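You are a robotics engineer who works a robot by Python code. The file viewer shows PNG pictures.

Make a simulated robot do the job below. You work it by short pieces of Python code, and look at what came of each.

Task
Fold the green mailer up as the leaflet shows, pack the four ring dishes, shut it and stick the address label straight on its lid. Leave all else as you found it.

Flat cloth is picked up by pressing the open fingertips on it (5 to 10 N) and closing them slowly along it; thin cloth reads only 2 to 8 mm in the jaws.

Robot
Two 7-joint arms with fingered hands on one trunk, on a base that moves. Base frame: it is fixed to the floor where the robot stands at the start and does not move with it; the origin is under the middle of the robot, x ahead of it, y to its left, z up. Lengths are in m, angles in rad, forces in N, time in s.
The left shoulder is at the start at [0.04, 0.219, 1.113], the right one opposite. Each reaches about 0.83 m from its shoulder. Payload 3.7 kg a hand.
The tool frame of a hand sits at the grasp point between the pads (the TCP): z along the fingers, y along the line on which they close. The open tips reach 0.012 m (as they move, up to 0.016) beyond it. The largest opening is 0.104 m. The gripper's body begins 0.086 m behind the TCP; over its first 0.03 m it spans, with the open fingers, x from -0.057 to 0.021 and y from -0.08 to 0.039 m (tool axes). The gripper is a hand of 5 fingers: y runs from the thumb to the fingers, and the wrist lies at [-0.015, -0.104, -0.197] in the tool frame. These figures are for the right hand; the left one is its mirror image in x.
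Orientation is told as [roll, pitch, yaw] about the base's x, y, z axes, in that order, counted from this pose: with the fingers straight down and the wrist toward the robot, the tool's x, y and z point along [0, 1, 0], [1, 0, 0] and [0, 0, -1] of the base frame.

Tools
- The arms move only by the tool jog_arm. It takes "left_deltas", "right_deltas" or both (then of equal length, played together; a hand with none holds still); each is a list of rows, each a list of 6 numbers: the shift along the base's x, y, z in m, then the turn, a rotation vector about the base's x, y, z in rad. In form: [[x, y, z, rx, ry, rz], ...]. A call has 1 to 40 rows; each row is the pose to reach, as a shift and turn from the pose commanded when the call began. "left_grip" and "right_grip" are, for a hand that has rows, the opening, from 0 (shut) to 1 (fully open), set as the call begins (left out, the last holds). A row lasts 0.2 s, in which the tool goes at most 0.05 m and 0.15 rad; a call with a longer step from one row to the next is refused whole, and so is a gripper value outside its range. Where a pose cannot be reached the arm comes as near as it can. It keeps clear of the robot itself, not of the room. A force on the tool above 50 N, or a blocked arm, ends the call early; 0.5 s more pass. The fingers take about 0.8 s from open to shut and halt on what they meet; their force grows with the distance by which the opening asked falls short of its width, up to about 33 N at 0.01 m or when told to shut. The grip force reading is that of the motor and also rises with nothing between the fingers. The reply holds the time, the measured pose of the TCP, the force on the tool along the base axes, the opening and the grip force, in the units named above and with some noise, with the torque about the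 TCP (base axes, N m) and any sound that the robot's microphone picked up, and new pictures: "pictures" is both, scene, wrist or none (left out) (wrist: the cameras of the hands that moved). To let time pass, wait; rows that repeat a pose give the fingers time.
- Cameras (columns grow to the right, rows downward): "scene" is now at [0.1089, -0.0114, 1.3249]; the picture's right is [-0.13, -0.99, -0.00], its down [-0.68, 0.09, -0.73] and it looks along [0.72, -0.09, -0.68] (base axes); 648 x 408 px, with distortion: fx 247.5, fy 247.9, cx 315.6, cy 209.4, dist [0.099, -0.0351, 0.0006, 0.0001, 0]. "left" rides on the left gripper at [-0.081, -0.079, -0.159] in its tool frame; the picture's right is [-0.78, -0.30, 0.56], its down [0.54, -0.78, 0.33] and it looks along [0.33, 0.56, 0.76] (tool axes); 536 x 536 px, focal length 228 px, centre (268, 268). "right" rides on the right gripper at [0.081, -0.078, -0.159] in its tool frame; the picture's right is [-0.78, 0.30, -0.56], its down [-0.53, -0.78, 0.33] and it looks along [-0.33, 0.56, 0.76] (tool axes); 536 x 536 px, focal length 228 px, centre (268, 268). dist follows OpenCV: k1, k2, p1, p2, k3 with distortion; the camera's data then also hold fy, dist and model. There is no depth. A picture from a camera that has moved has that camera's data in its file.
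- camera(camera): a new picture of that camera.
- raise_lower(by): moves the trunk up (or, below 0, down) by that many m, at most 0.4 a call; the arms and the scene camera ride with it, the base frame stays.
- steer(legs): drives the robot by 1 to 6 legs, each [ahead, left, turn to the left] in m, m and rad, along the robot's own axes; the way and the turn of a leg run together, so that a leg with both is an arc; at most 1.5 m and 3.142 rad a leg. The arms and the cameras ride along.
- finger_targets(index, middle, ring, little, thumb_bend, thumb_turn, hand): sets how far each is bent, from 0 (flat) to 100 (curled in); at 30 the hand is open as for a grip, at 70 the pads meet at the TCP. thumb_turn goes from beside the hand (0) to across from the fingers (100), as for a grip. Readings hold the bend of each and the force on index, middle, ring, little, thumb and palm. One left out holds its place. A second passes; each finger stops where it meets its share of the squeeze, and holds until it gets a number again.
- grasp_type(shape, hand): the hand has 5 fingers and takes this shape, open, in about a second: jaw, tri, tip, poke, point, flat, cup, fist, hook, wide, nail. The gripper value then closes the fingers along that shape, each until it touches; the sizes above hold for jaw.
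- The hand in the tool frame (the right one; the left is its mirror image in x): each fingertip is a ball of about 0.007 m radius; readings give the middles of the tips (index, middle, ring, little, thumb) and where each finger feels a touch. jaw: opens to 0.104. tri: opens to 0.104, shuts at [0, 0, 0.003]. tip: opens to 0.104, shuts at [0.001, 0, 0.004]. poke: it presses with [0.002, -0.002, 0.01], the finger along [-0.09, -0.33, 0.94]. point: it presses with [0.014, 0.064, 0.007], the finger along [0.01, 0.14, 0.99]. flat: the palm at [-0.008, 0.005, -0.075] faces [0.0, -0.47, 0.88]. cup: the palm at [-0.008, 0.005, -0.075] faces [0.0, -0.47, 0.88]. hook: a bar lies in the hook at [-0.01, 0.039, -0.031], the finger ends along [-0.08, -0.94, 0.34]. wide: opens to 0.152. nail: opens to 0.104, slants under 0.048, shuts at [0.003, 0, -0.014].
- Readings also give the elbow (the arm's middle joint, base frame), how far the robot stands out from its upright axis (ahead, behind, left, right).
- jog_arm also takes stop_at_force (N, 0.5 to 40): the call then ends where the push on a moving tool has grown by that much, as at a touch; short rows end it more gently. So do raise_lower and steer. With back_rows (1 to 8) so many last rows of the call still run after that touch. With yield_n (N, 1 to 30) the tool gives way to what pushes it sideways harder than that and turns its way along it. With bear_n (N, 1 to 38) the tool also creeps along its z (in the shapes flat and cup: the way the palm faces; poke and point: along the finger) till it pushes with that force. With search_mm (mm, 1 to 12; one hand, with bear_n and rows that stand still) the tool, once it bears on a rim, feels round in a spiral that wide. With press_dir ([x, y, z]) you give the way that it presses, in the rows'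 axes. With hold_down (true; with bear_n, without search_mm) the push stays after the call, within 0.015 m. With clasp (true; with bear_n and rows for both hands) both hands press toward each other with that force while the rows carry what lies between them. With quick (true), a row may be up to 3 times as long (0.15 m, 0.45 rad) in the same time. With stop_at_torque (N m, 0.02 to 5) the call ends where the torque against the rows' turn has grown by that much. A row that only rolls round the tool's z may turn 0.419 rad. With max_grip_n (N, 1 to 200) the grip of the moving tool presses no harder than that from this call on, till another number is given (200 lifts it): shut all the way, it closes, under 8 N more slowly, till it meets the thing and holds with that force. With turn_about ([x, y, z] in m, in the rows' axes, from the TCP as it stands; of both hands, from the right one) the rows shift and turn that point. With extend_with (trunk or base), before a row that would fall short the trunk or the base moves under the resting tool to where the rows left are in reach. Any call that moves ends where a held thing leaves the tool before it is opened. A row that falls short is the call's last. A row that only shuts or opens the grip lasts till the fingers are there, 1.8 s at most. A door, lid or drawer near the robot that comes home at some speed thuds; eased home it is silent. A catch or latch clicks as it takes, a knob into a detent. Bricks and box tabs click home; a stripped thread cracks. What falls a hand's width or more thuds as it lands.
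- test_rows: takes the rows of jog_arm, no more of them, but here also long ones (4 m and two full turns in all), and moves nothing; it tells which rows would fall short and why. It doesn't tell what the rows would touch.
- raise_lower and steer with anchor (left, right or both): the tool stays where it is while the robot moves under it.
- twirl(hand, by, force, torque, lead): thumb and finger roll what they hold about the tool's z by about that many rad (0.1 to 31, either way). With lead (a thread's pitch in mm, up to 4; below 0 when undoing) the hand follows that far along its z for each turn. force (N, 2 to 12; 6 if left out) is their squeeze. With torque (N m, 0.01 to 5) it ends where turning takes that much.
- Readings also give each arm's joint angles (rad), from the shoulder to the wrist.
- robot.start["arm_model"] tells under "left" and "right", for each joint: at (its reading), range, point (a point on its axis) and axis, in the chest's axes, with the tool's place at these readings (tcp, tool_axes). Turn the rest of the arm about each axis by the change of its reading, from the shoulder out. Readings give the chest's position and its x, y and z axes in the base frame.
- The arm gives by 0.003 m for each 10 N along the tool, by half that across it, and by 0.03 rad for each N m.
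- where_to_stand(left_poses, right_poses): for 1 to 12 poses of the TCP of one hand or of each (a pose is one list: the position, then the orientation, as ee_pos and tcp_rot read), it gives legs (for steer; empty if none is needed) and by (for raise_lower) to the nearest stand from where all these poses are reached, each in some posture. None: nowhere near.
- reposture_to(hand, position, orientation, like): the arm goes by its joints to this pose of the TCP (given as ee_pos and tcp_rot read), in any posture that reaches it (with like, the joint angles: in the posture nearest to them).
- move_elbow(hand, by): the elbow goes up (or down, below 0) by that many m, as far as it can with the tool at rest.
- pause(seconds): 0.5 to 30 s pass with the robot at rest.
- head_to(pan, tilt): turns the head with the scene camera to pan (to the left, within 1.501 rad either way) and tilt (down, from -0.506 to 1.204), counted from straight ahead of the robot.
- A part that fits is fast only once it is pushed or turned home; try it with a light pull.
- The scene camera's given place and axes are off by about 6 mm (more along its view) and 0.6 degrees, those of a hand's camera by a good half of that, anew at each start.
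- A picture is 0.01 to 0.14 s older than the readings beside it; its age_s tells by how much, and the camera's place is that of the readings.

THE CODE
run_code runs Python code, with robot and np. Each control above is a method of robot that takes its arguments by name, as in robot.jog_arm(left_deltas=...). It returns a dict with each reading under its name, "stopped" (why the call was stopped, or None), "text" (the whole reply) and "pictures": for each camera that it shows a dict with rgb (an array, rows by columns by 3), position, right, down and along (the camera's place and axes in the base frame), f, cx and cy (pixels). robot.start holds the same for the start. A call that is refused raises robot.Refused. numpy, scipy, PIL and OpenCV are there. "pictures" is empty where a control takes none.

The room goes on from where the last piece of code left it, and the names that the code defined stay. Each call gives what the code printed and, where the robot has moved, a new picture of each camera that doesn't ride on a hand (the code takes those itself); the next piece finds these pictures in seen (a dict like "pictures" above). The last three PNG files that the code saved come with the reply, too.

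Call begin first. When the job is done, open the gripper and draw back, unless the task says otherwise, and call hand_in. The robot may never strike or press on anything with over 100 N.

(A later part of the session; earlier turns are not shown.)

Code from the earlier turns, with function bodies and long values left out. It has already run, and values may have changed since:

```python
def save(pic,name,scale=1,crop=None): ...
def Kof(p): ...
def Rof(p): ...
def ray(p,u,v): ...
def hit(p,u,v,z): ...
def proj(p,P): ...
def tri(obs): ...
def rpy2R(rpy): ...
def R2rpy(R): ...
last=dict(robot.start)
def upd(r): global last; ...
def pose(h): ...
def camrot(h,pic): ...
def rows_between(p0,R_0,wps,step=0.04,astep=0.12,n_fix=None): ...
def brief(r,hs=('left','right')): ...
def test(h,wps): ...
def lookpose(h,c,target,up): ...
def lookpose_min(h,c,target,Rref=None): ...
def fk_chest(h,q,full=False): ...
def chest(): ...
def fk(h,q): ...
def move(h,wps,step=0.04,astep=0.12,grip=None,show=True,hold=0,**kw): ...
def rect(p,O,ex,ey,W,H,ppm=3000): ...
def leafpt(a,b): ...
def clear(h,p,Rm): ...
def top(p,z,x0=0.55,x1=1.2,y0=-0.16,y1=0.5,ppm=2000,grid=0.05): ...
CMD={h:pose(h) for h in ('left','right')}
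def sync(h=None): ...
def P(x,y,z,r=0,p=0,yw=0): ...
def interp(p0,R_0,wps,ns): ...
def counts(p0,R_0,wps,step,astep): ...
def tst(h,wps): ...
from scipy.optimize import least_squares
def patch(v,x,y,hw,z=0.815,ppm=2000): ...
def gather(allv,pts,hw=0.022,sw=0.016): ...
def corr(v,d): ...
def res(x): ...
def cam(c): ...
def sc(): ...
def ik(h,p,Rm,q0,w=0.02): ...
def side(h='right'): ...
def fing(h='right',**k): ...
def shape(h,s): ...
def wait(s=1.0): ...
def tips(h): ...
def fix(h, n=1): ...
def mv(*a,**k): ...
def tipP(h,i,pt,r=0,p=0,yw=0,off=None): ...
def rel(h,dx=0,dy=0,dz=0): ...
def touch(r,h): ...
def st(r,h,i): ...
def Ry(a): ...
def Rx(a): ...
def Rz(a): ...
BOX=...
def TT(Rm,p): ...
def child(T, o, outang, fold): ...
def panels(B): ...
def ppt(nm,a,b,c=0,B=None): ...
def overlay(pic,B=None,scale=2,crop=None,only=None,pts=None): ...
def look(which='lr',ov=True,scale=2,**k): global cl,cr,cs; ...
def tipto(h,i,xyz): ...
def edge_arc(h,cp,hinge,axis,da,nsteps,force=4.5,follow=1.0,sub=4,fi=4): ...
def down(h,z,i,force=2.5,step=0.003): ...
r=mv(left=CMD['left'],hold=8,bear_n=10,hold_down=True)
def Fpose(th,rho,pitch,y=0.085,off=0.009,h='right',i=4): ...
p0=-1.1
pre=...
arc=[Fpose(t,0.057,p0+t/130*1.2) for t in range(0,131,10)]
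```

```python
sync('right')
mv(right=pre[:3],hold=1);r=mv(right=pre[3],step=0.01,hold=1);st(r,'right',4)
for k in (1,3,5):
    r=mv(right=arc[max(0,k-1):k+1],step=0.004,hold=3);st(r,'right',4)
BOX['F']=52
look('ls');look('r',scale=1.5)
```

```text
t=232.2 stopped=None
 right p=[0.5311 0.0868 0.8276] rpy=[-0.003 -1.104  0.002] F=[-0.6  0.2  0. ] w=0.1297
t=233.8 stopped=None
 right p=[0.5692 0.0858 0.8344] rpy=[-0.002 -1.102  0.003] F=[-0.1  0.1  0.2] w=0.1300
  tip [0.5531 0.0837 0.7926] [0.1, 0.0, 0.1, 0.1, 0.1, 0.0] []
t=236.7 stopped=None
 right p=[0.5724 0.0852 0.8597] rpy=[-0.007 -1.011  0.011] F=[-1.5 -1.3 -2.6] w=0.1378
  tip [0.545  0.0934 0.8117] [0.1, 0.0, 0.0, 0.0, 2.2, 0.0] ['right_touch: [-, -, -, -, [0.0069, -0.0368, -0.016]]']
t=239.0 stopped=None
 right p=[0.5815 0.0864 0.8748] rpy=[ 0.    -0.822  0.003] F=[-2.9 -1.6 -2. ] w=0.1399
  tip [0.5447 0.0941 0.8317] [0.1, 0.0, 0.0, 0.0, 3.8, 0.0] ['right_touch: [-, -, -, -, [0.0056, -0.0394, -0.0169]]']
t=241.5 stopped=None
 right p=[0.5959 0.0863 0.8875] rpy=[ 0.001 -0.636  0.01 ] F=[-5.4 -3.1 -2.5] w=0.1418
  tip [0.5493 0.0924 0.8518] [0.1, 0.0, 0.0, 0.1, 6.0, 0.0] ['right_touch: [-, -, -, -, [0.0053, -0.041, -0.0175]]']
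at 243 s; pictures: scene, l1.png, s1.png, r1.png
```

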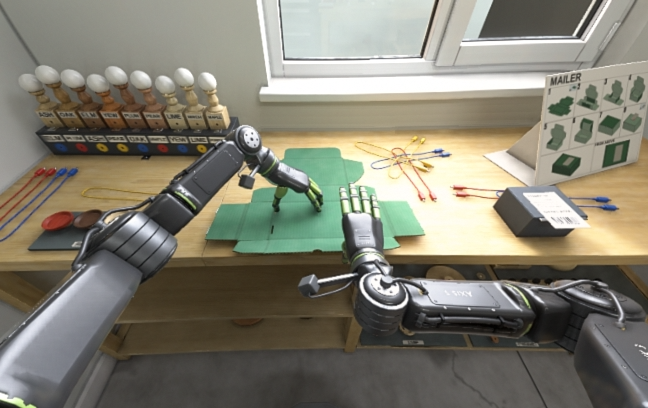

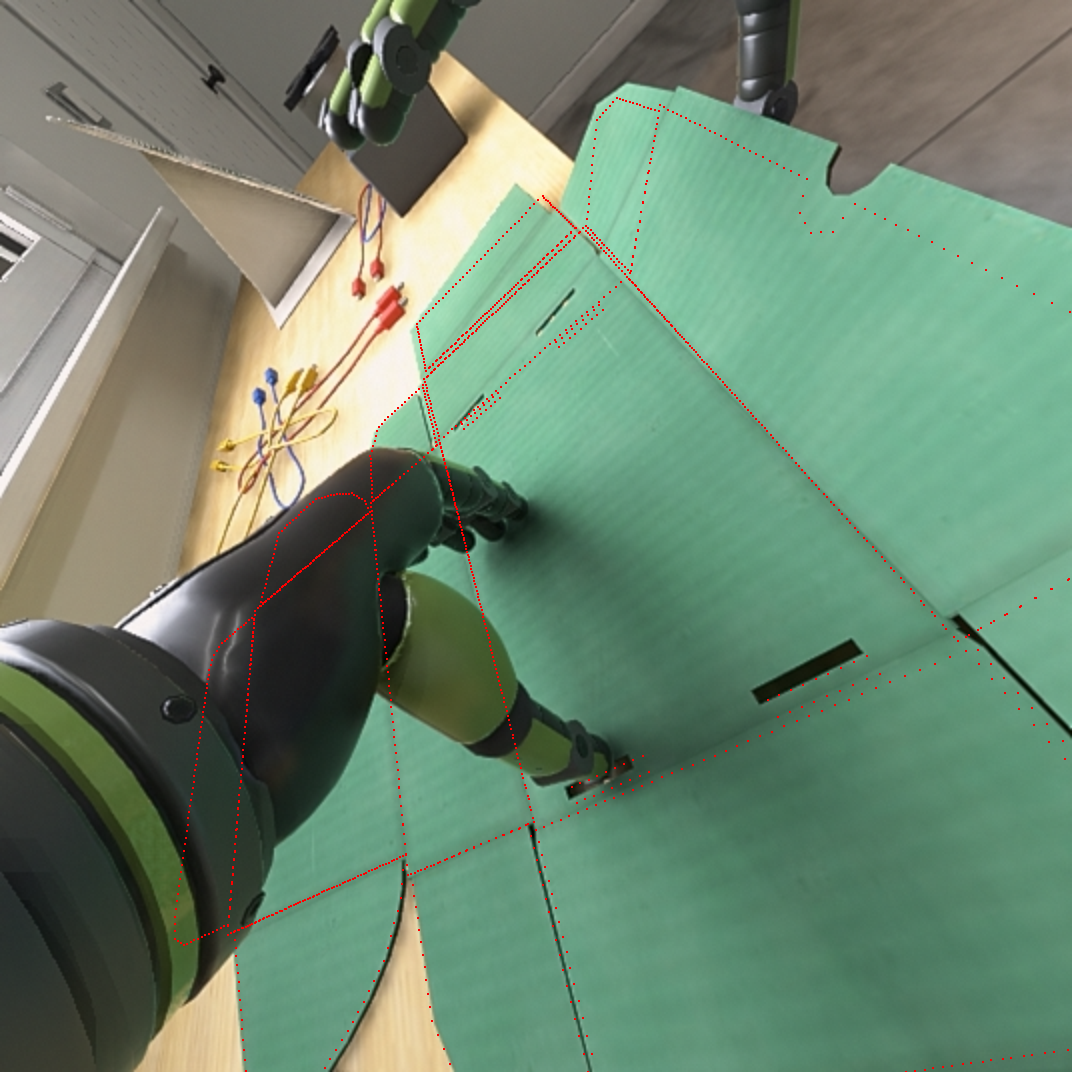

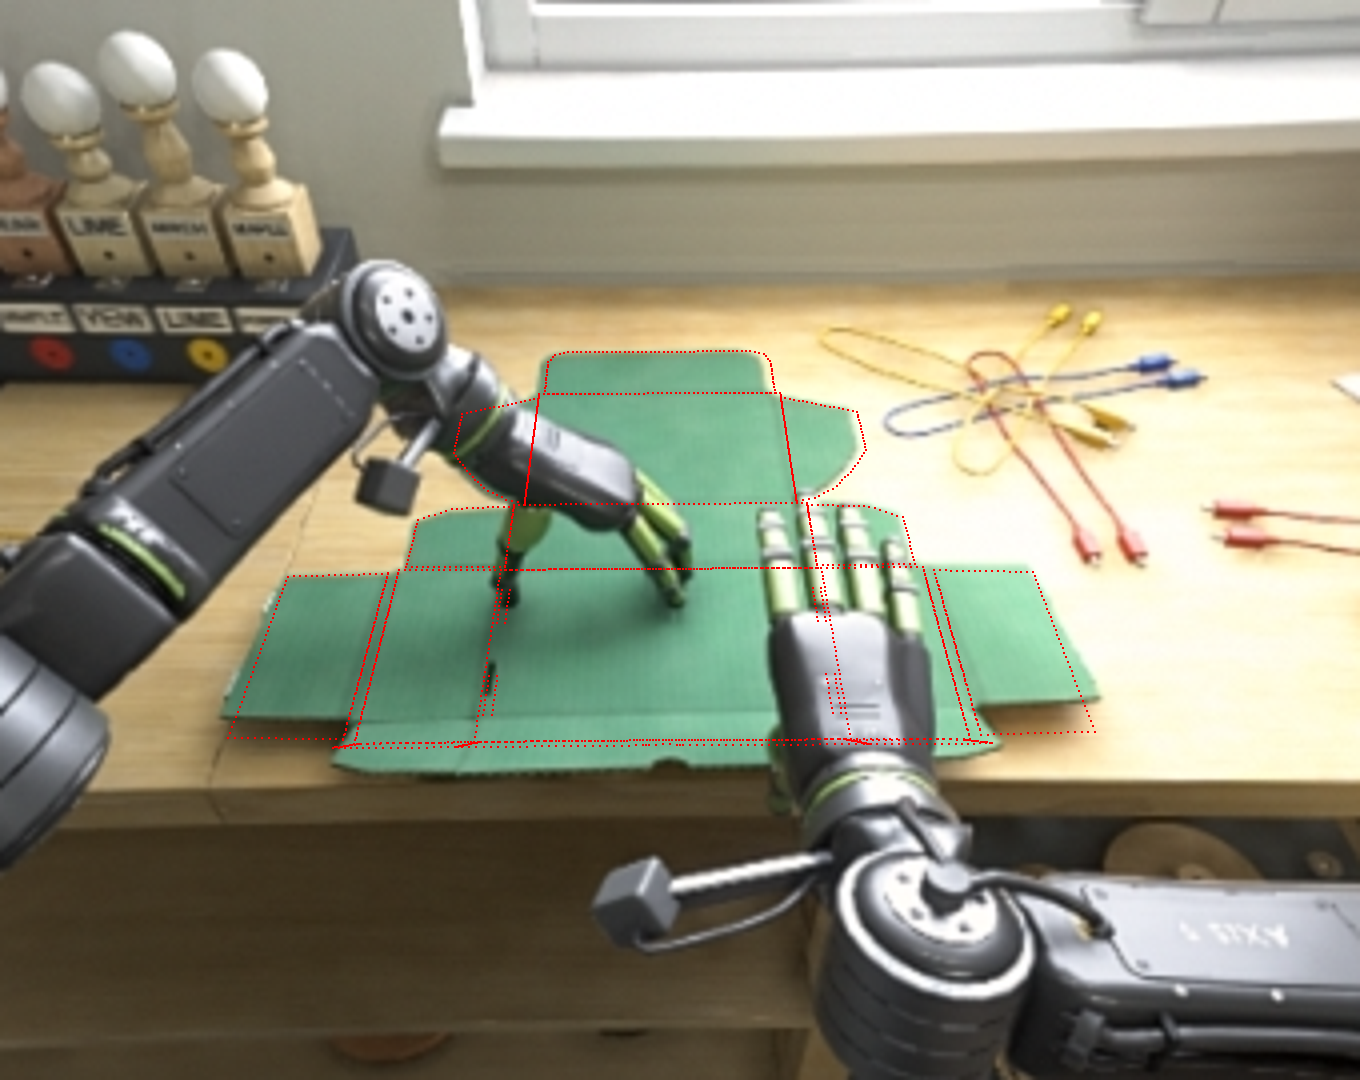

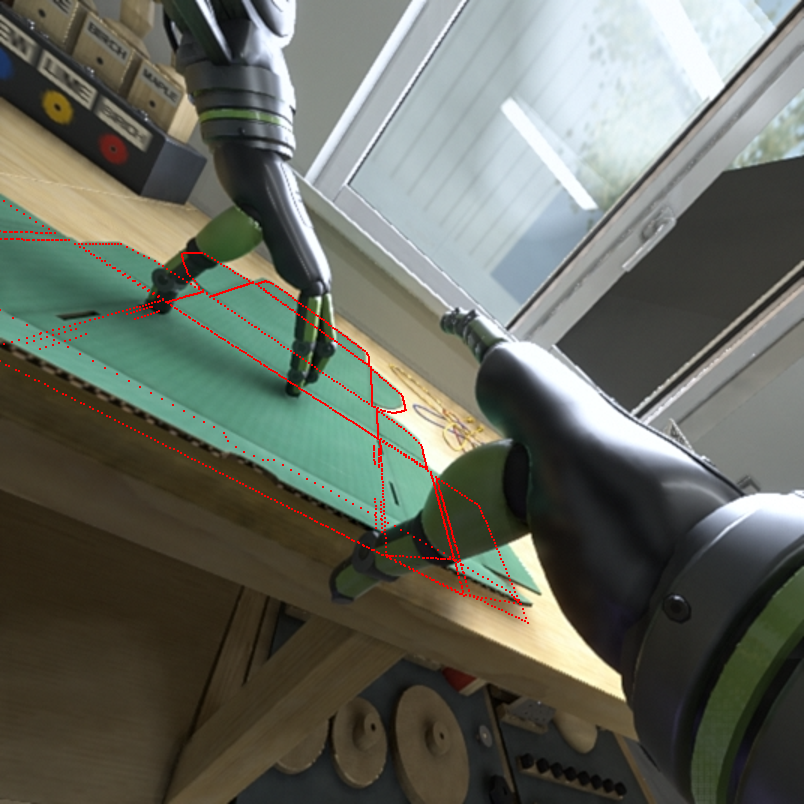

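```python
print(last['right_fingertips'],last['right_bend'],last['left_ee_pos'],last['left_contact_force'],last['left_finger forces'])
for k in (4,3,2,1):
    r=mv(right=arc[k],step=0.005,hold=3);st(r,'right',4);print('   left',r['left_ee_pos'],r['left_contact_force'])
r=mv(right=pre[3],step=0.005,hold=3);st(r,'right',4);print(last['right_fingertips'],last['right_bend'])
BOX['F']=10
look('ls');look('r',scale=1.5)
```

```text
[[0.0115, 0.0968, -0.0246], [-0.0119, 0.1064, -0.0193], [-0.033, 0.0969, -0.0245], [-0.0528, 0.0765, -0.0362], [0.0066, -0.0586, 0.0011]] [1.0, 0.0, 0.0, 0.0, 32.0, 100.0] [0.7256, 0.2063, 0.838] [4.4, 1.1, 11.0] [0.0, 5.1, 0.0, 0.0, 6.5, 0.0]
t=246.8 stopped=None
 right p=[0.59   0.0864 0.8823] rpy=[-0.003 -0.732  0.008] F=[-2.1 -0.7 -2.2] w=0.1381
  tip [0.5505 0.0942 0.8442] [0.0, 0.0, 0.0, 0.0, 2.3, 0.0] ['right_touch: [-, -, -, -, [0.0066, -0.0393, -0.0141]]']
   left [0.7258, 0.2073, 0.8359] [2.5, 1.1, 8.4]
t=248.7 stopped=None
 right p=[0.583  0.0858 0.8743] rpy=[-0.006 -0.826  0.005] F=[-1.3 -1.2 -2. ] w=0.1386
  tip [0.5461 0.0952 0.8321] [0.1, 0.0, 0.0, 0.1, 2.1, 0.1] ['right_touch: [-, -, -, -, [0.0074, -0.0444, -0.0063]]']
   left [0.7257, 0.2069, 0.832] [3.5, 1.9, 10.7]
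t=251.2 stopped=None
 right p=[0.5774 0.0842 0.8688] rpy=[-0.008 -0.91   0.011] F=[-1.6 -0.6 -0.8] w=0.1376
  tip [0.5457 0.0941 0.8237] [0.0, 0.0, 0.0, 0.0, 1.5, 0.1] ['right_touch: [-, -, -, -, [0.0091, -0.0431, -0.006]]']
   left [0.7261, 0.2064, 0.8319] [1.6, 0.2, 10.3]
t=252.6 stopped=None
 right p=[0.5737 0.0869 0.8597] rpy=[ 0.002 -1.009 -0.001] F=[-0.3  0.1  0.2] w=0.1354
  tip [0.5479 0.0794 0.8155] [0.1, 0.1, 0.0, 0.0, 0.4, 0.0] []
   left [0.7262, 0.2067, 0.8316] [1.7, 0.9, 9.3]
t=254.7 stopped=None
 right p=[0.5704 0.0876 0.8348] rpy=[ 0.004 -1.102 -0.001] F=[ 1.1 -0.2  0.7] w=0.1353
  tip [0.5501 0.079  0.7879] [0.0, 0.0, 0.0, 0.1, 0.0, 0.0] []
[[0.0115, 0.0968, -0.0246], [-0.0119, 0.1064, -0.0193], [-0.033, 0.0969, -0.0245], [-0.0528, 0.0765, -0.0362], [-0.0086, -0.051, 0.0031]] [1.0, 0.0, 0.0, 0.0, 32.0, 100.0]
at 257 s; pictures: scene, l1.png, s1.png, r1.png
```

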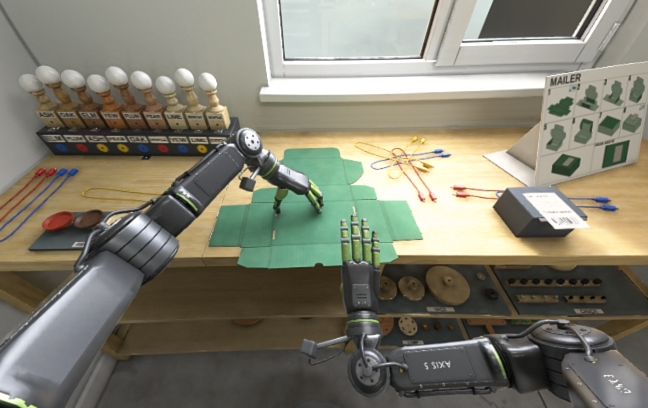

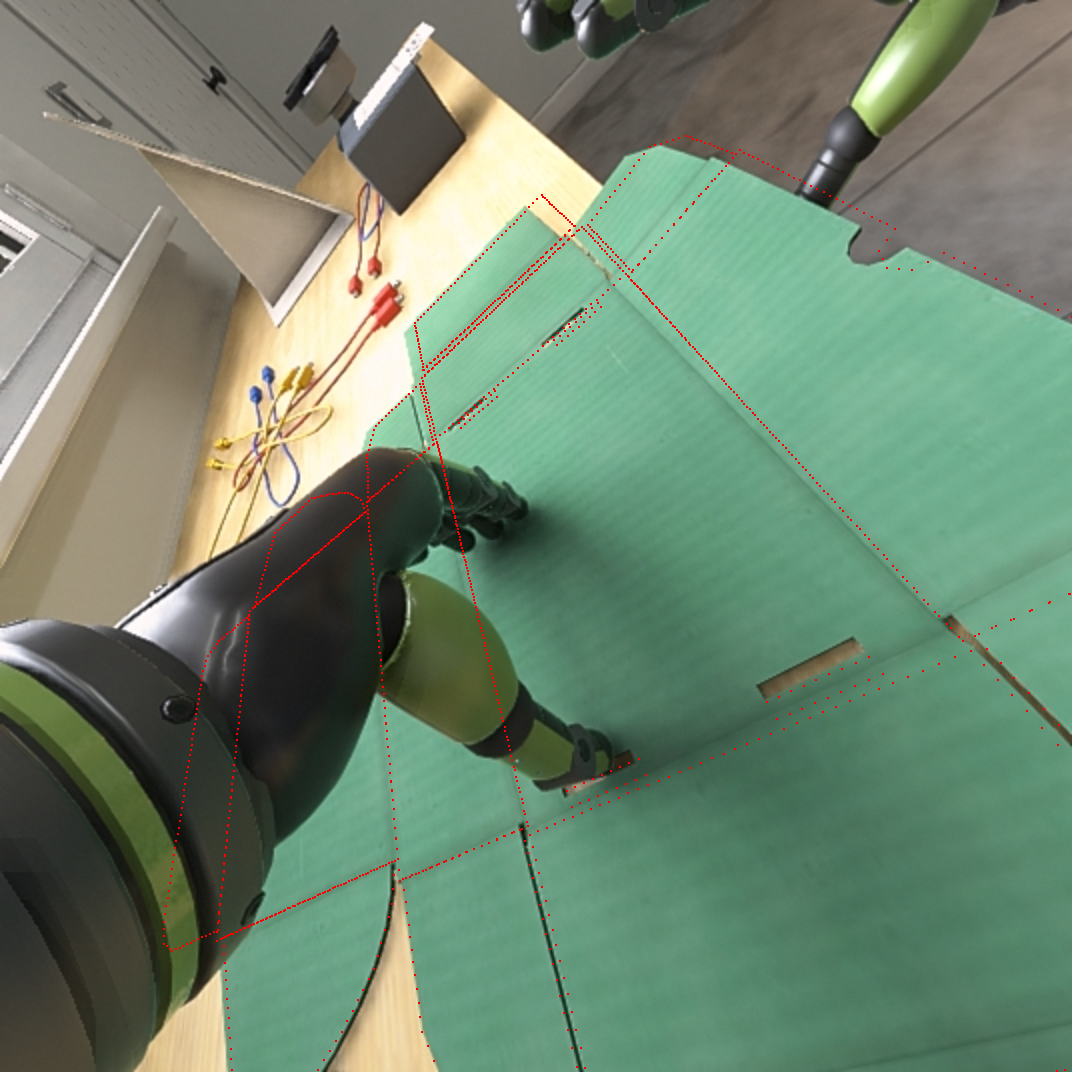

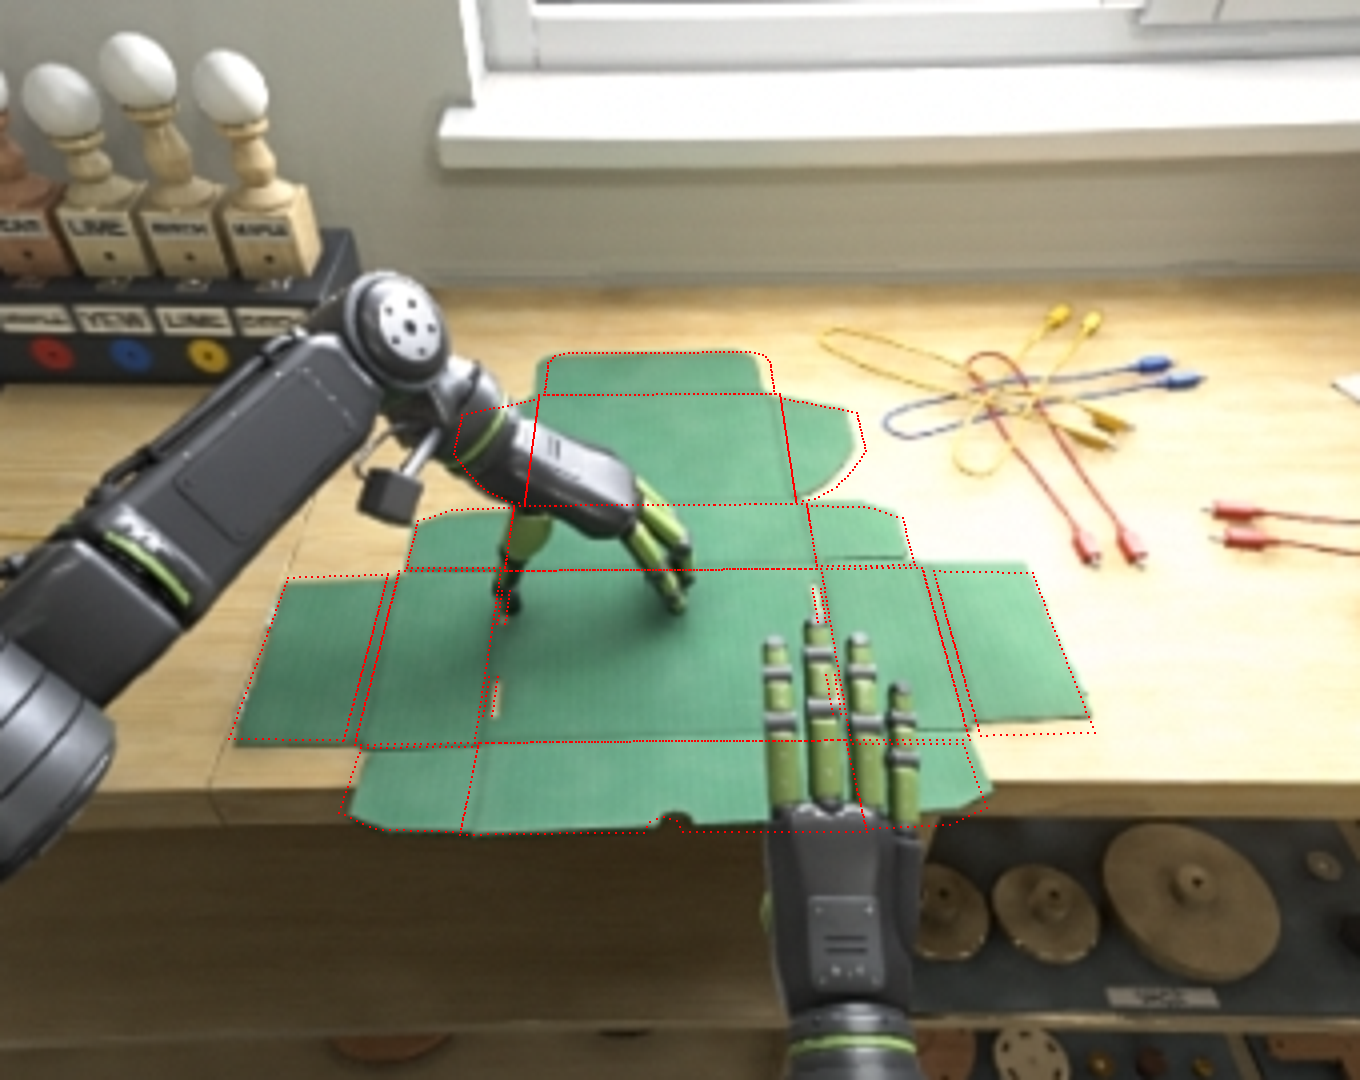

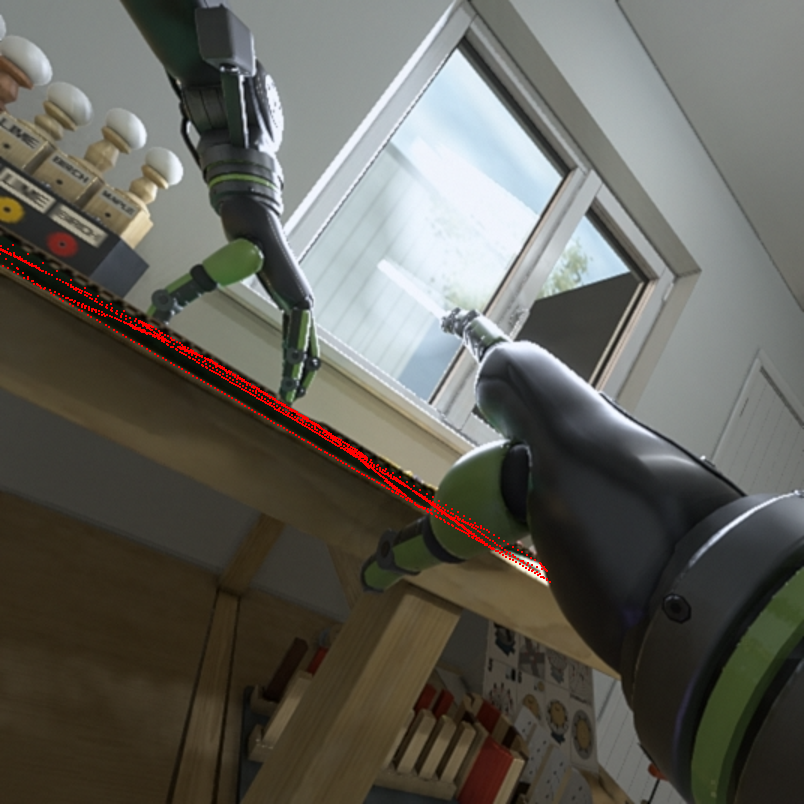

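```python
def fit(obs,free,B=None,apply=True):
    B=B or BOX
    def f(x):
        b=dict(B);b.update(zip(free,x));return np.concatenate([proj(p,ppt(nm,a,c,0,b))[0]-np.array([u,v]) for p,u,v,nm,a,c in obs])
    s=least_squares(f,[B[k] for k in free],x_scale=[0.001 if k in('x','y','z') else 0.01 if k=='yaw' else 1 for k in free])
    print(dict(zip(free,np.round(s.x,4))),'res',np.round(s.fun,1))
    if apply: B.update(zip(free,s.x))
def SS(u,v): return (cs,u/4+150-0.5,v/4+60-0.5)
def LL(u,v,k=2): return (cl,u/k-0.5,v/k-0.5)
def RR(u,v,k=2): return (cr,u/k-0.5,v/k-0.5)
fit([SS(236,746)+('bL',.0705,.071),SS(1090,717)+('bR',.0705,-.071),LL(946,617)+('base',-.077,.118),LL(862,228)+('F',.073,.011),LL(906,248)+('F',.073,-.011),SS(676,811)+('F',.062,0)],['x','y','yaw','F'])
mv(left=[rel('left',0,0,0.02),P(0.655,0.208,0.85,0,-0.03,-1.53)],lg=1.0,step=0.02,hold=1,show=False)
down('left',0.815,1,3)
r=mv(left=CMD['left'],hold=8,bear_n=20,hold_down=True);st(r,'left',4)
mv(right=rel('right',-0.03,0,0),show=False)
shape('right','jaw');mv(right=CMD['right'],rg=0.7,hold=5);print(last['right_fingertips'])
pf=lambda t:max(-1.4,-1.65+np.radians(t-10))
arc=[Fpose(t,0.058,pf(t),y=0.09) for t in range(0,131,10)]
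tst('right',[tipP('right',4,[0.52,0.09,0.805],0,-1.4,0)]+arc)
```

```text
{'x': np.float64(0.6928), 'y': np.float64(0.1544), 'yaw': np.float64(0.0416), 'F': np.float64(9.2153)} res [ 1.1  0.5  2.9 -0.7  0.5  1.2 -0.6 -0.3  0.3  0.3  1.8  0.3]
  tip [0.6685 0.1478 0.8322] [0.0, 0.0, 0.1, 0.0, 0.9, 0.1] ['left_touch: [-, -, -, -, [0.0001, -0.0588, 0.0084]]']
t=264.7 stopped=None
 left p=[0.6562 0.2086 0.8325] rpy=[ 0.011 -0.033 -1.527] F=[-1.7  3.8 21.4] w=0.0946
  tip [0.6534 0.2675 0.8295] [0.0, 8.7, 0.0, 0.0, 11.9, 0.1] ['left_touch: [-, [0.0077, 0.0631, 0.0109], -, -, [-0.0006, -0.0637, 0.007]]']
right jaw [[0.0063, 0.0591, 0.0027], [-0.011, 0.0587, 0.0049], [-0.0278, 0.0601, -0.0005], [-0.0428, 0.0571, -0.0188], [0.0, -0.0601, 0.0008]] [30.0, 30.0, 30.0, 30.0, 36.0, 97.0]
t=269.3 stopped=None
 right p=[0.5393 0.0857 0.8352] rpy=[ 0.004 -1.101  0.001] F=[-0.9 -0.1 -0.2] w=0.0725
[[0.0055, 0.044, 0.0046], [-0.0109, 0.0423, 0.0043], [-0.0272, 0.0447, 0.0], [-0.0421, 0.0436, -0.0128], [0.0001, -0.0439, 0.0037]]
every row is in reach
at 270 s; pictures: scene
```

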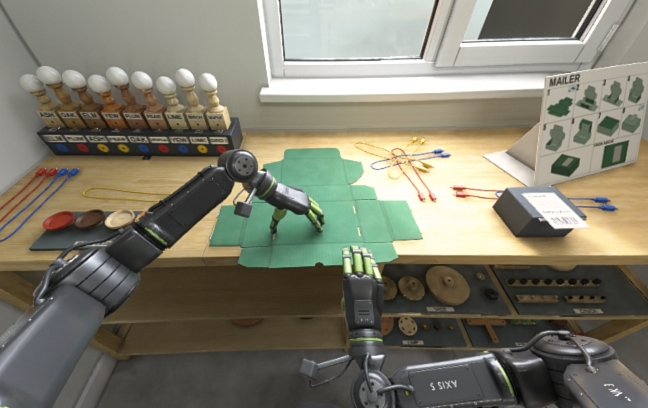

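```python
mv(right=[tipP('right',4,[0.52,0.09,0.805],0,-1.4,0),arc[0]],step=0.01,show=False)
def logf(r,h,i,th):
    F=np.array(r[h+'_contact_force']);print(th,'F',F,'tip',tips(h)[i],r[h+'_finger forces'],touch(r,h),r['stopped'])
for k in range(1,10):
    r=mv(right=arc[k],step=0.003,hold=3,show=False);logf(r,'right',4,k*10)
BOX['F']=88
look('ls');look('r',scale=1.5)
```

```text
10 F [ 0.1 -1.1 -0.5] tip [0.5574 0.0912 0.8237] [0.0, 0.0, 0.0, 0.0, 0.1, 0.1] [] None
20 F [-0.7 -0.6 -3.3] tip [0.5578 0.0912 0.8325] [0.0, 0.0, 0.0, 0.0, 2.5, 0.0] ['right_touch: [-, -, -, -, [-0.0003, -0.0381, 0.0037]]'] None
30 F [ 0.   0.  -5.3] tip [0.5606 0.0913 0.8398] [0.0, 0.1, 0.0, 0.0, 4.2, 0.0] ['right_touch: [-, -, -, -, [0.0009, -0.04, 0.0041]]'] None
40 F [-0.9 -0.9 -5. ] tip [0.5646 0.0898 0.8521] [0.1, 0.0, 0.1, 0.0, 4.4, 0.0] ['right_touch: [-, -, -, -, [-0.0004, -0.039, 0.0035]]'] None
50 F [-1.8 -0.9 -4.3] tip [0.5714 0.0909 0.8589] [0.0, 0.0, 0.0, 0.0, 4.8, 0.0] ['right_touch: [-, -, -, -, [-0.0001, -0.0379, 0.0034]]'] None
60 F [-2.9 -1.  -4. ] tip [0.5785 0.089  0.8678] [0.0, 0.0, 0.0, 0.0, 4.3, 0.1] ['right_touch: [-, -, -, -, [-0.0001, -0.0382, 0.0038]]'] None
70 F [-3.6 -0.9 -2. ] tip [0.5858 0.0897 0.8735] [0.0, 0.0, 0.1, 0.0, 3.9, 0.1] ['right_touch: [-, -, -, -, [-0.0008, -0.0385, 0.0039]]'] None
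80 F [-3.4 -0.7 -0.9] tip [0.5959 0.0901 0.8779] [0.0, 0.0, 0.0, 0.0, 3.8, 0.1] ['right_touch: [-, -, -, -, [-0.0004, -0.039, 0.0041]]'] None
90 F [-3.8 -0.5 -1.3] tip [0.6065 0.0924 0.8817] [0.0, 0.1, 0.1, 0.1, 3.5, 0.0] ['right_touch: [-, -, -, -, [-0.0002, -0.0381, 0.0036]]'] None
at 294 s; pictures: scene, l1.png, s1.png, r1.png
```

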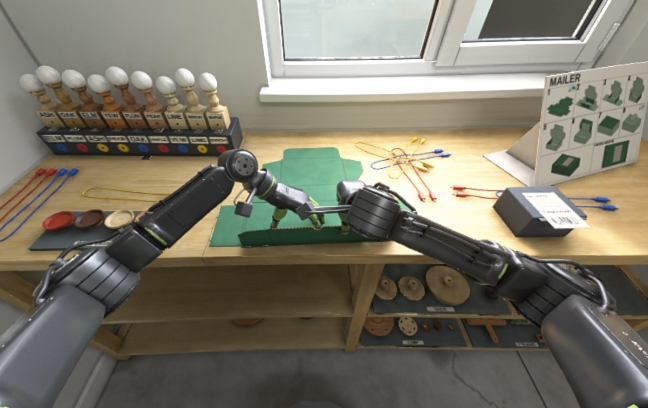

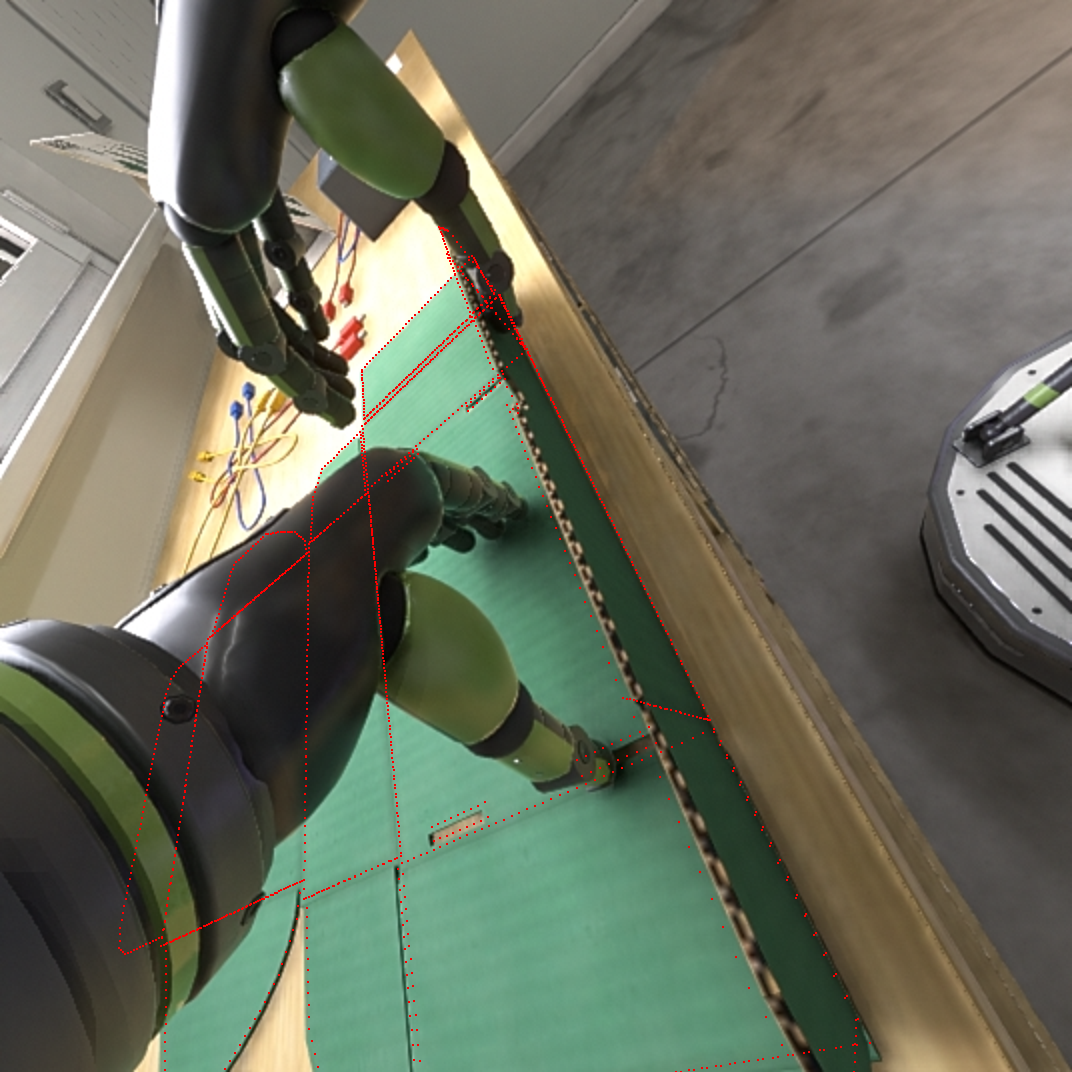

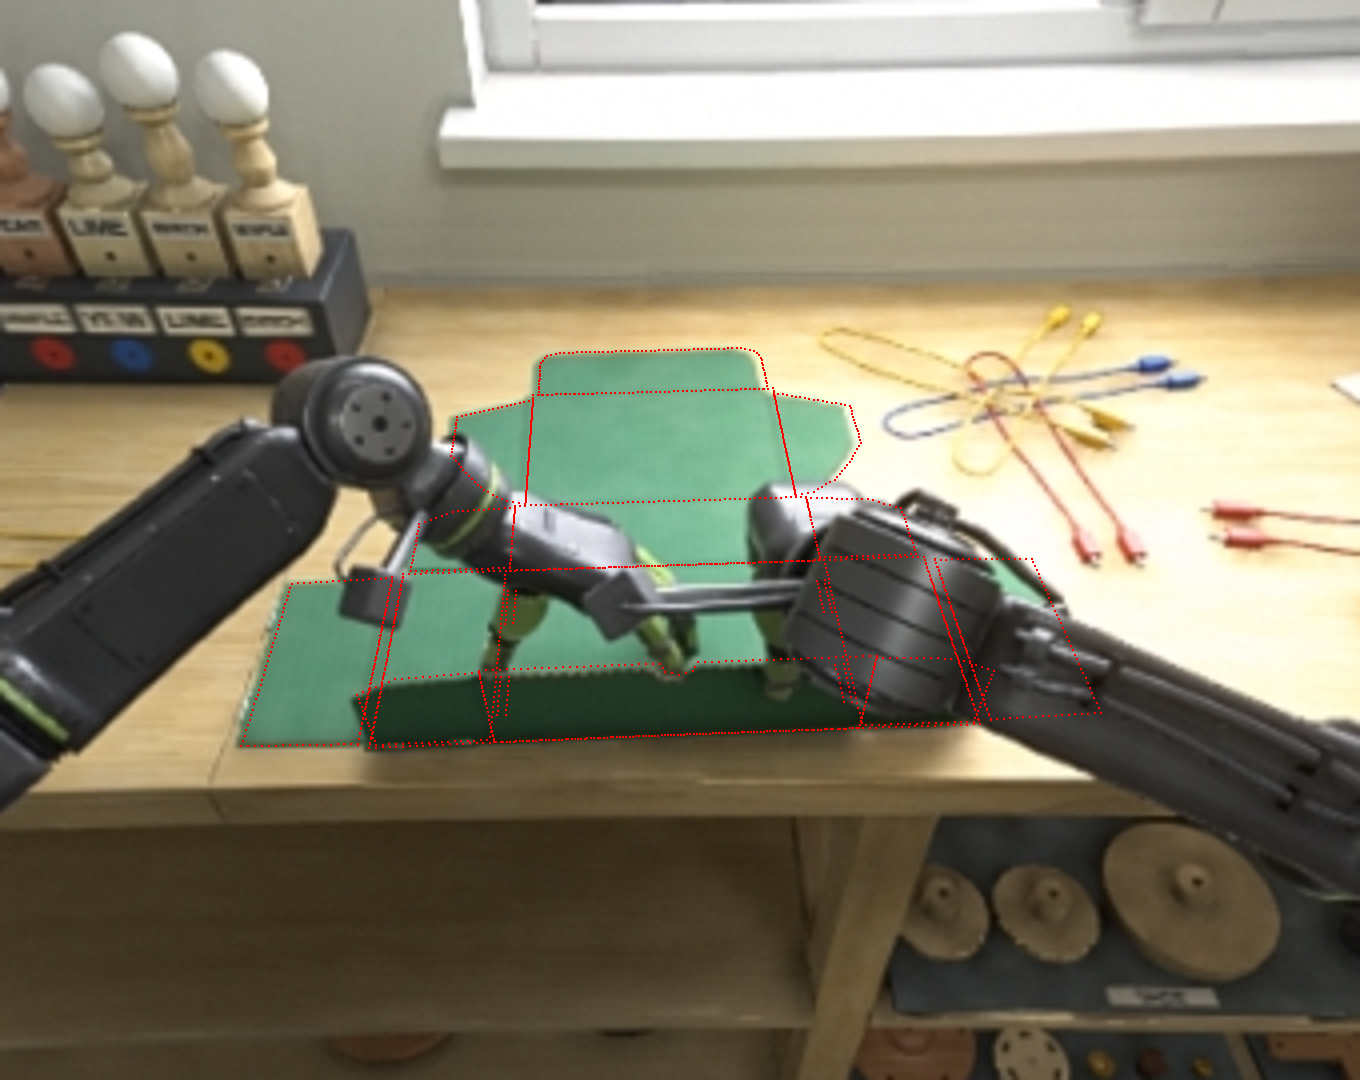

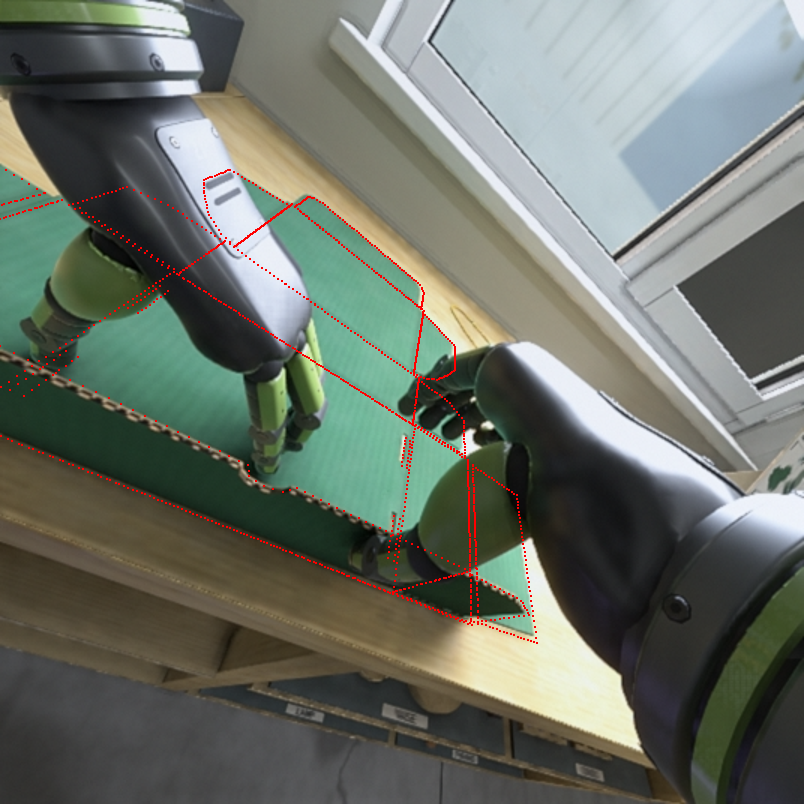

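```python
for k in (8,7,6):
    r=mv(right=arc[k],step=0.004,hold=3,show=False);logf(r,'right',4,k*10)
mv(left=[rel('left',0,0,0.02),P(0.712,0.208,0.85,0,-0.03,-1.53)],lg=1.0,step=0.02,hold=1,show=False)
down('left',0.815,1,3)
r=mv(left=CMD['left'],hold=8,bear_n=20,hold_down=True);st(r,'left',4)
BOX['F']=70
look('ls');look('r',scale=1.5)
```

```text
80 F [-0.8 -0.9  1.3] tip [0.5976 0.0899 0.8759] [0.0, 0.0, 0.0, 0.0, 1.3, 0.0] ['right_touch: [-, -, -, -, [0.0004, -0.0366, 0.005]]'] None
70 F [-0.4  0.6 -0.7] tip [0.5884 0.0903 0.873 ] [0.0, 0.0, 0.0, 0.0, 0.6, 0.0] ['right_touch: [-, -, -, -, [0.0007, -0.0369, 0.0053]]'] None
60 F [-0.2 -1.1 -0.7] tip [0.5788 0.0896 0.8682] [0.0, 0.1, 0.0, 0.0, 0.1, 0.0] [] None
!! off left [ 0.0016  0.0001 -0.0132] 0.012
  tip [0.7259 0.15   0.8317] [0.0, 0.4, 0.1, 0.0, 0.8, 0.0] ['left_touch: [-, [0.0137, 0.0623, 0.0119], -, -, [-0.0007, -0.0604, 0.0082]]']
t=306.4 stopped=None
 left p=[0.7123 0.2056 0.8323] rpy=[-0.001 -0.033 -1.534] F=[-1.6  3.9 20.1] w=0.0944
  tip [0.7086 0.2642 0.8297] [0.0, 9.5, 0.0, 0.1, 10.8, 0.1] ['left_touch: [-, [0.0094, 0.0625, 0.0116], -, -, [-0.0032, -0.0637, 0.0079]]']
at 308 s; pictures: scene, l1.png, s1.png, r1.png
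```

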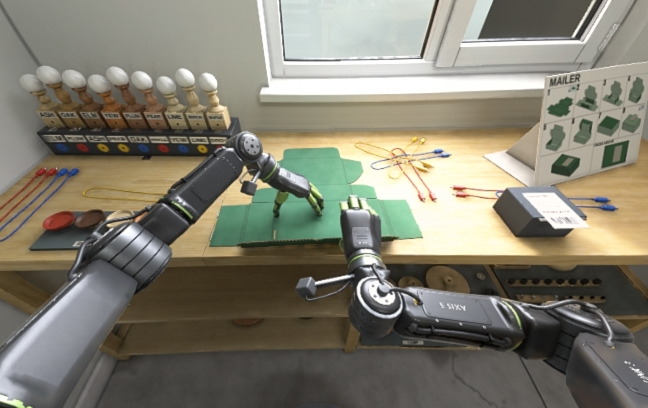

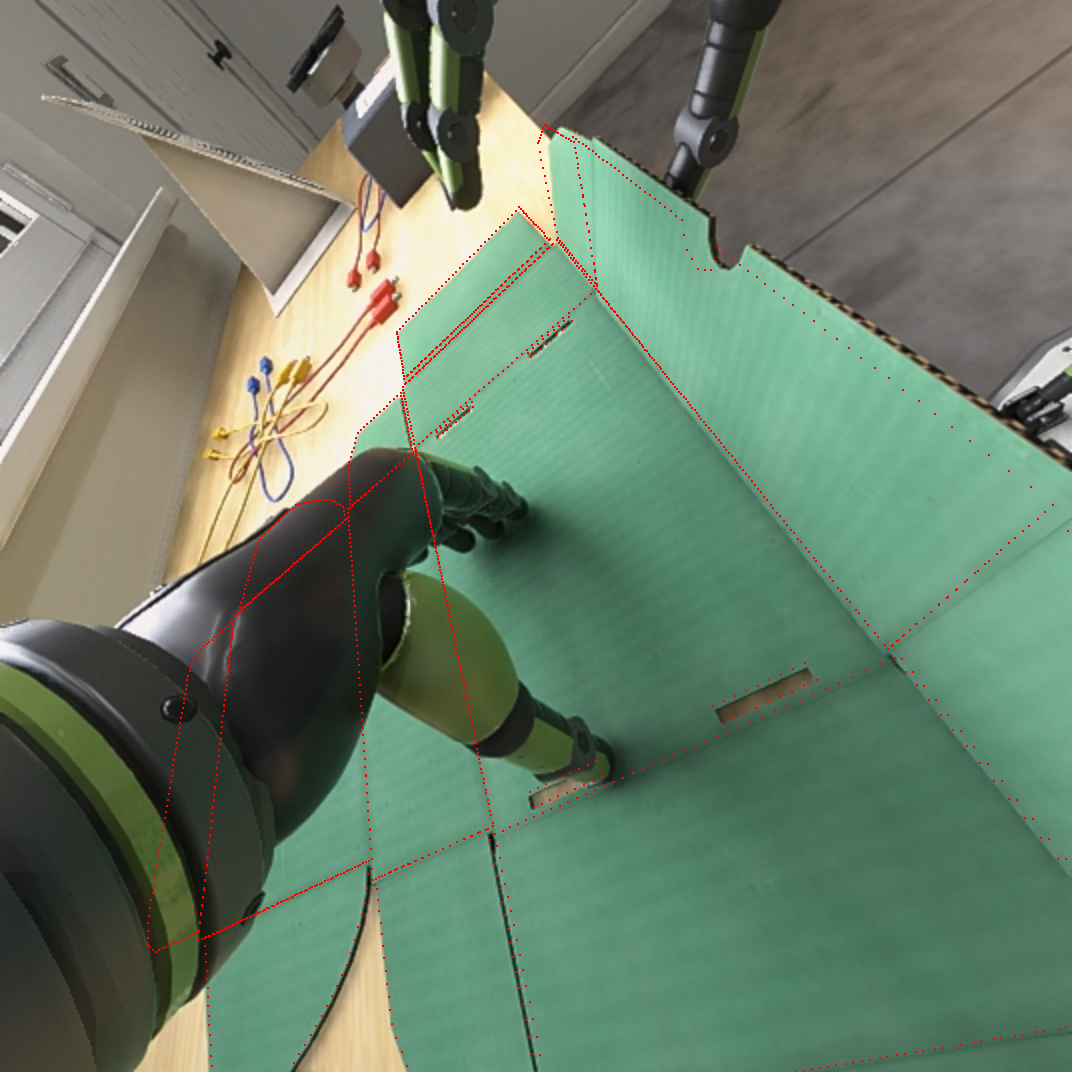

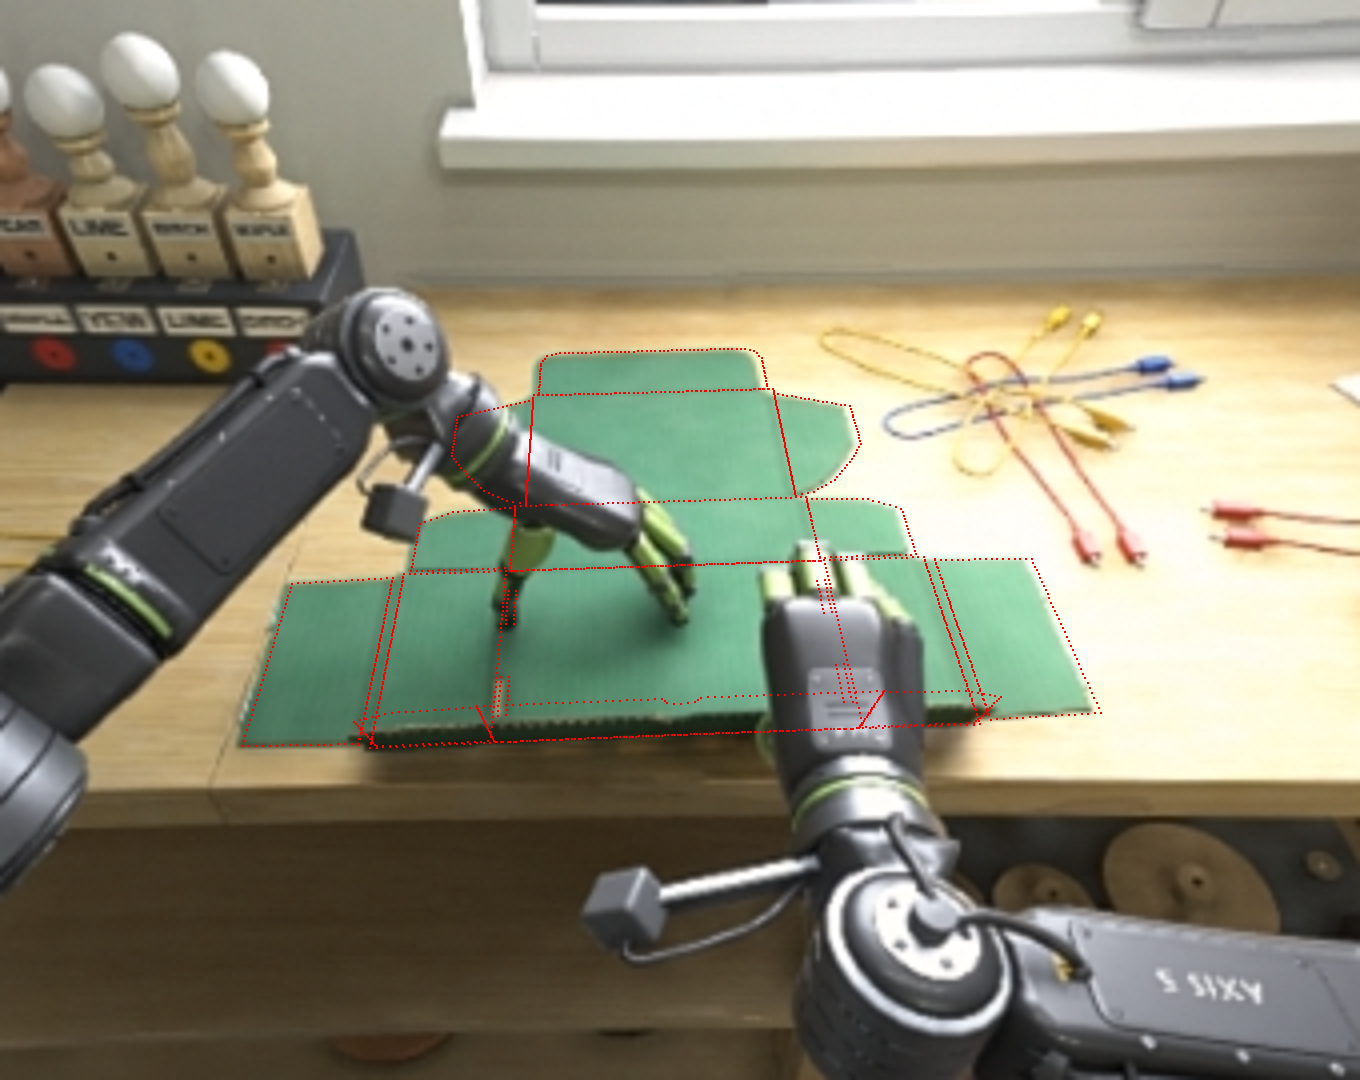

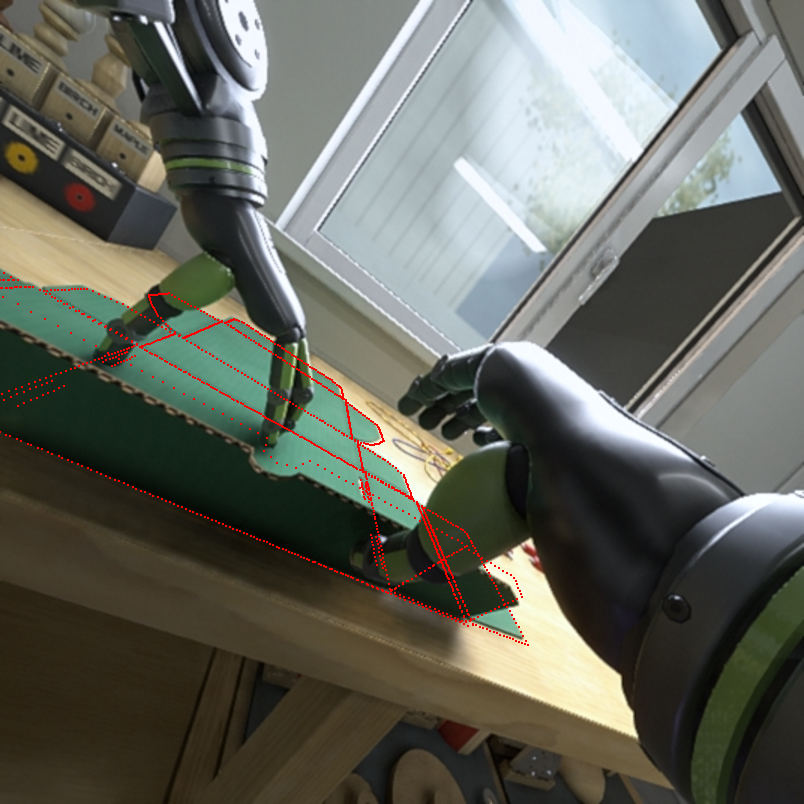

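```python
def Fp(t): return Fpose(t,0.058,min(pf(t),0.25),y=0.09,off=0.0075)
mv(right=[Fp(t) for t in (70,80,90)],step=0.005,show=False)
for t in (100,110,118,125):
    r=mv(right=Fp(t),step=0.003,hold=3,show=False);logf(r,'right',4,t)
BOX['F']=122;look('l',scale=1.5);save(overlay(cl,scale=1.5),'s1.png')
wait(2)
for t in (115,105,95,85,72):
    r=mv(right=Fp(t),step=0.004,hold=3,show=False);logf(r,'right',4,t)
BOX['F']=90;look('lr',scale=1.5)
```

```text
100 F [-3.1 -0.3  1.8] tip [0.6185 0.0889 0.8801] [0.0, 0.0, 0.0, 0.0, 2.6, 0.0] ['right_touch: [-, -, -, -, [0.0002, -0.0383, 0.0042]]'] None
110 F [-2.5 -0.5  1.3] tip [0.6295 0.0901 0.8806] [0.0, 0.0, 0.0, 0.0, 3.1, 0.1] ['right_touch: [-, -, -, -, [-0.0002, -0.0379, 0.0033]]'] None
118 F [-2.8 -0.7  1.9] tip [0.6369 0.0917 0.8786] [0.0, 0.0, 0.0, 0.0, 3.1, 0.0] ['right_touch: [-, -, -, -, [-0.0005, -0.0388, 0.0039]]'] None
125 F [-3.  -0.1  3.2] tip [0.6449 0.0898 0.8748] [0.0, 0.1, 0.0, 0.0, 3.5, 0.0] ['right_touch: [-, -, -, -, [0.0003, -0.0378, 0.004]]'] None
115 F [-0.9  0.   1.3] tip [0.6321 0.0909 0.879 ] [0.0, 0.0, 0.0, 0.1, 1.1, 0.0] ['right_touch: [-, -, -, -, [0.0006, -0.0377, 0.0035]]'] None
105 F [-0.8  0.7  0.4] tip [0.6245 0.0901 0.8828] [0.0, 0.1, 0.1, 0.0, 0.5, 0.0] ['right_touch: [-, -, -, -, [-0.0003, -0.0367, 0.0043]]'] None
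95 F [-0.5 -0.4  0. ] tip [0.6126 0.0901 0.8782] [0.0, 0.0, 0.0, 0.1, 0.0, 0.0] [] None
85 F [-0.4 -0.4 -0.5] tip [0.6044 0.09   0.8789] [0.0, 0.1, 0.0, 0.0, 0.1, 0.1] [] None
72 F [-0.1  0.7  0.5] tip [0.5891 0.0898 0.8756] [0.1, 0.1, 0.0, 0.0, 0.0, 0.0] [] None
at 335 s; pictures: scene, s1.png, l1.png, r1.png
```

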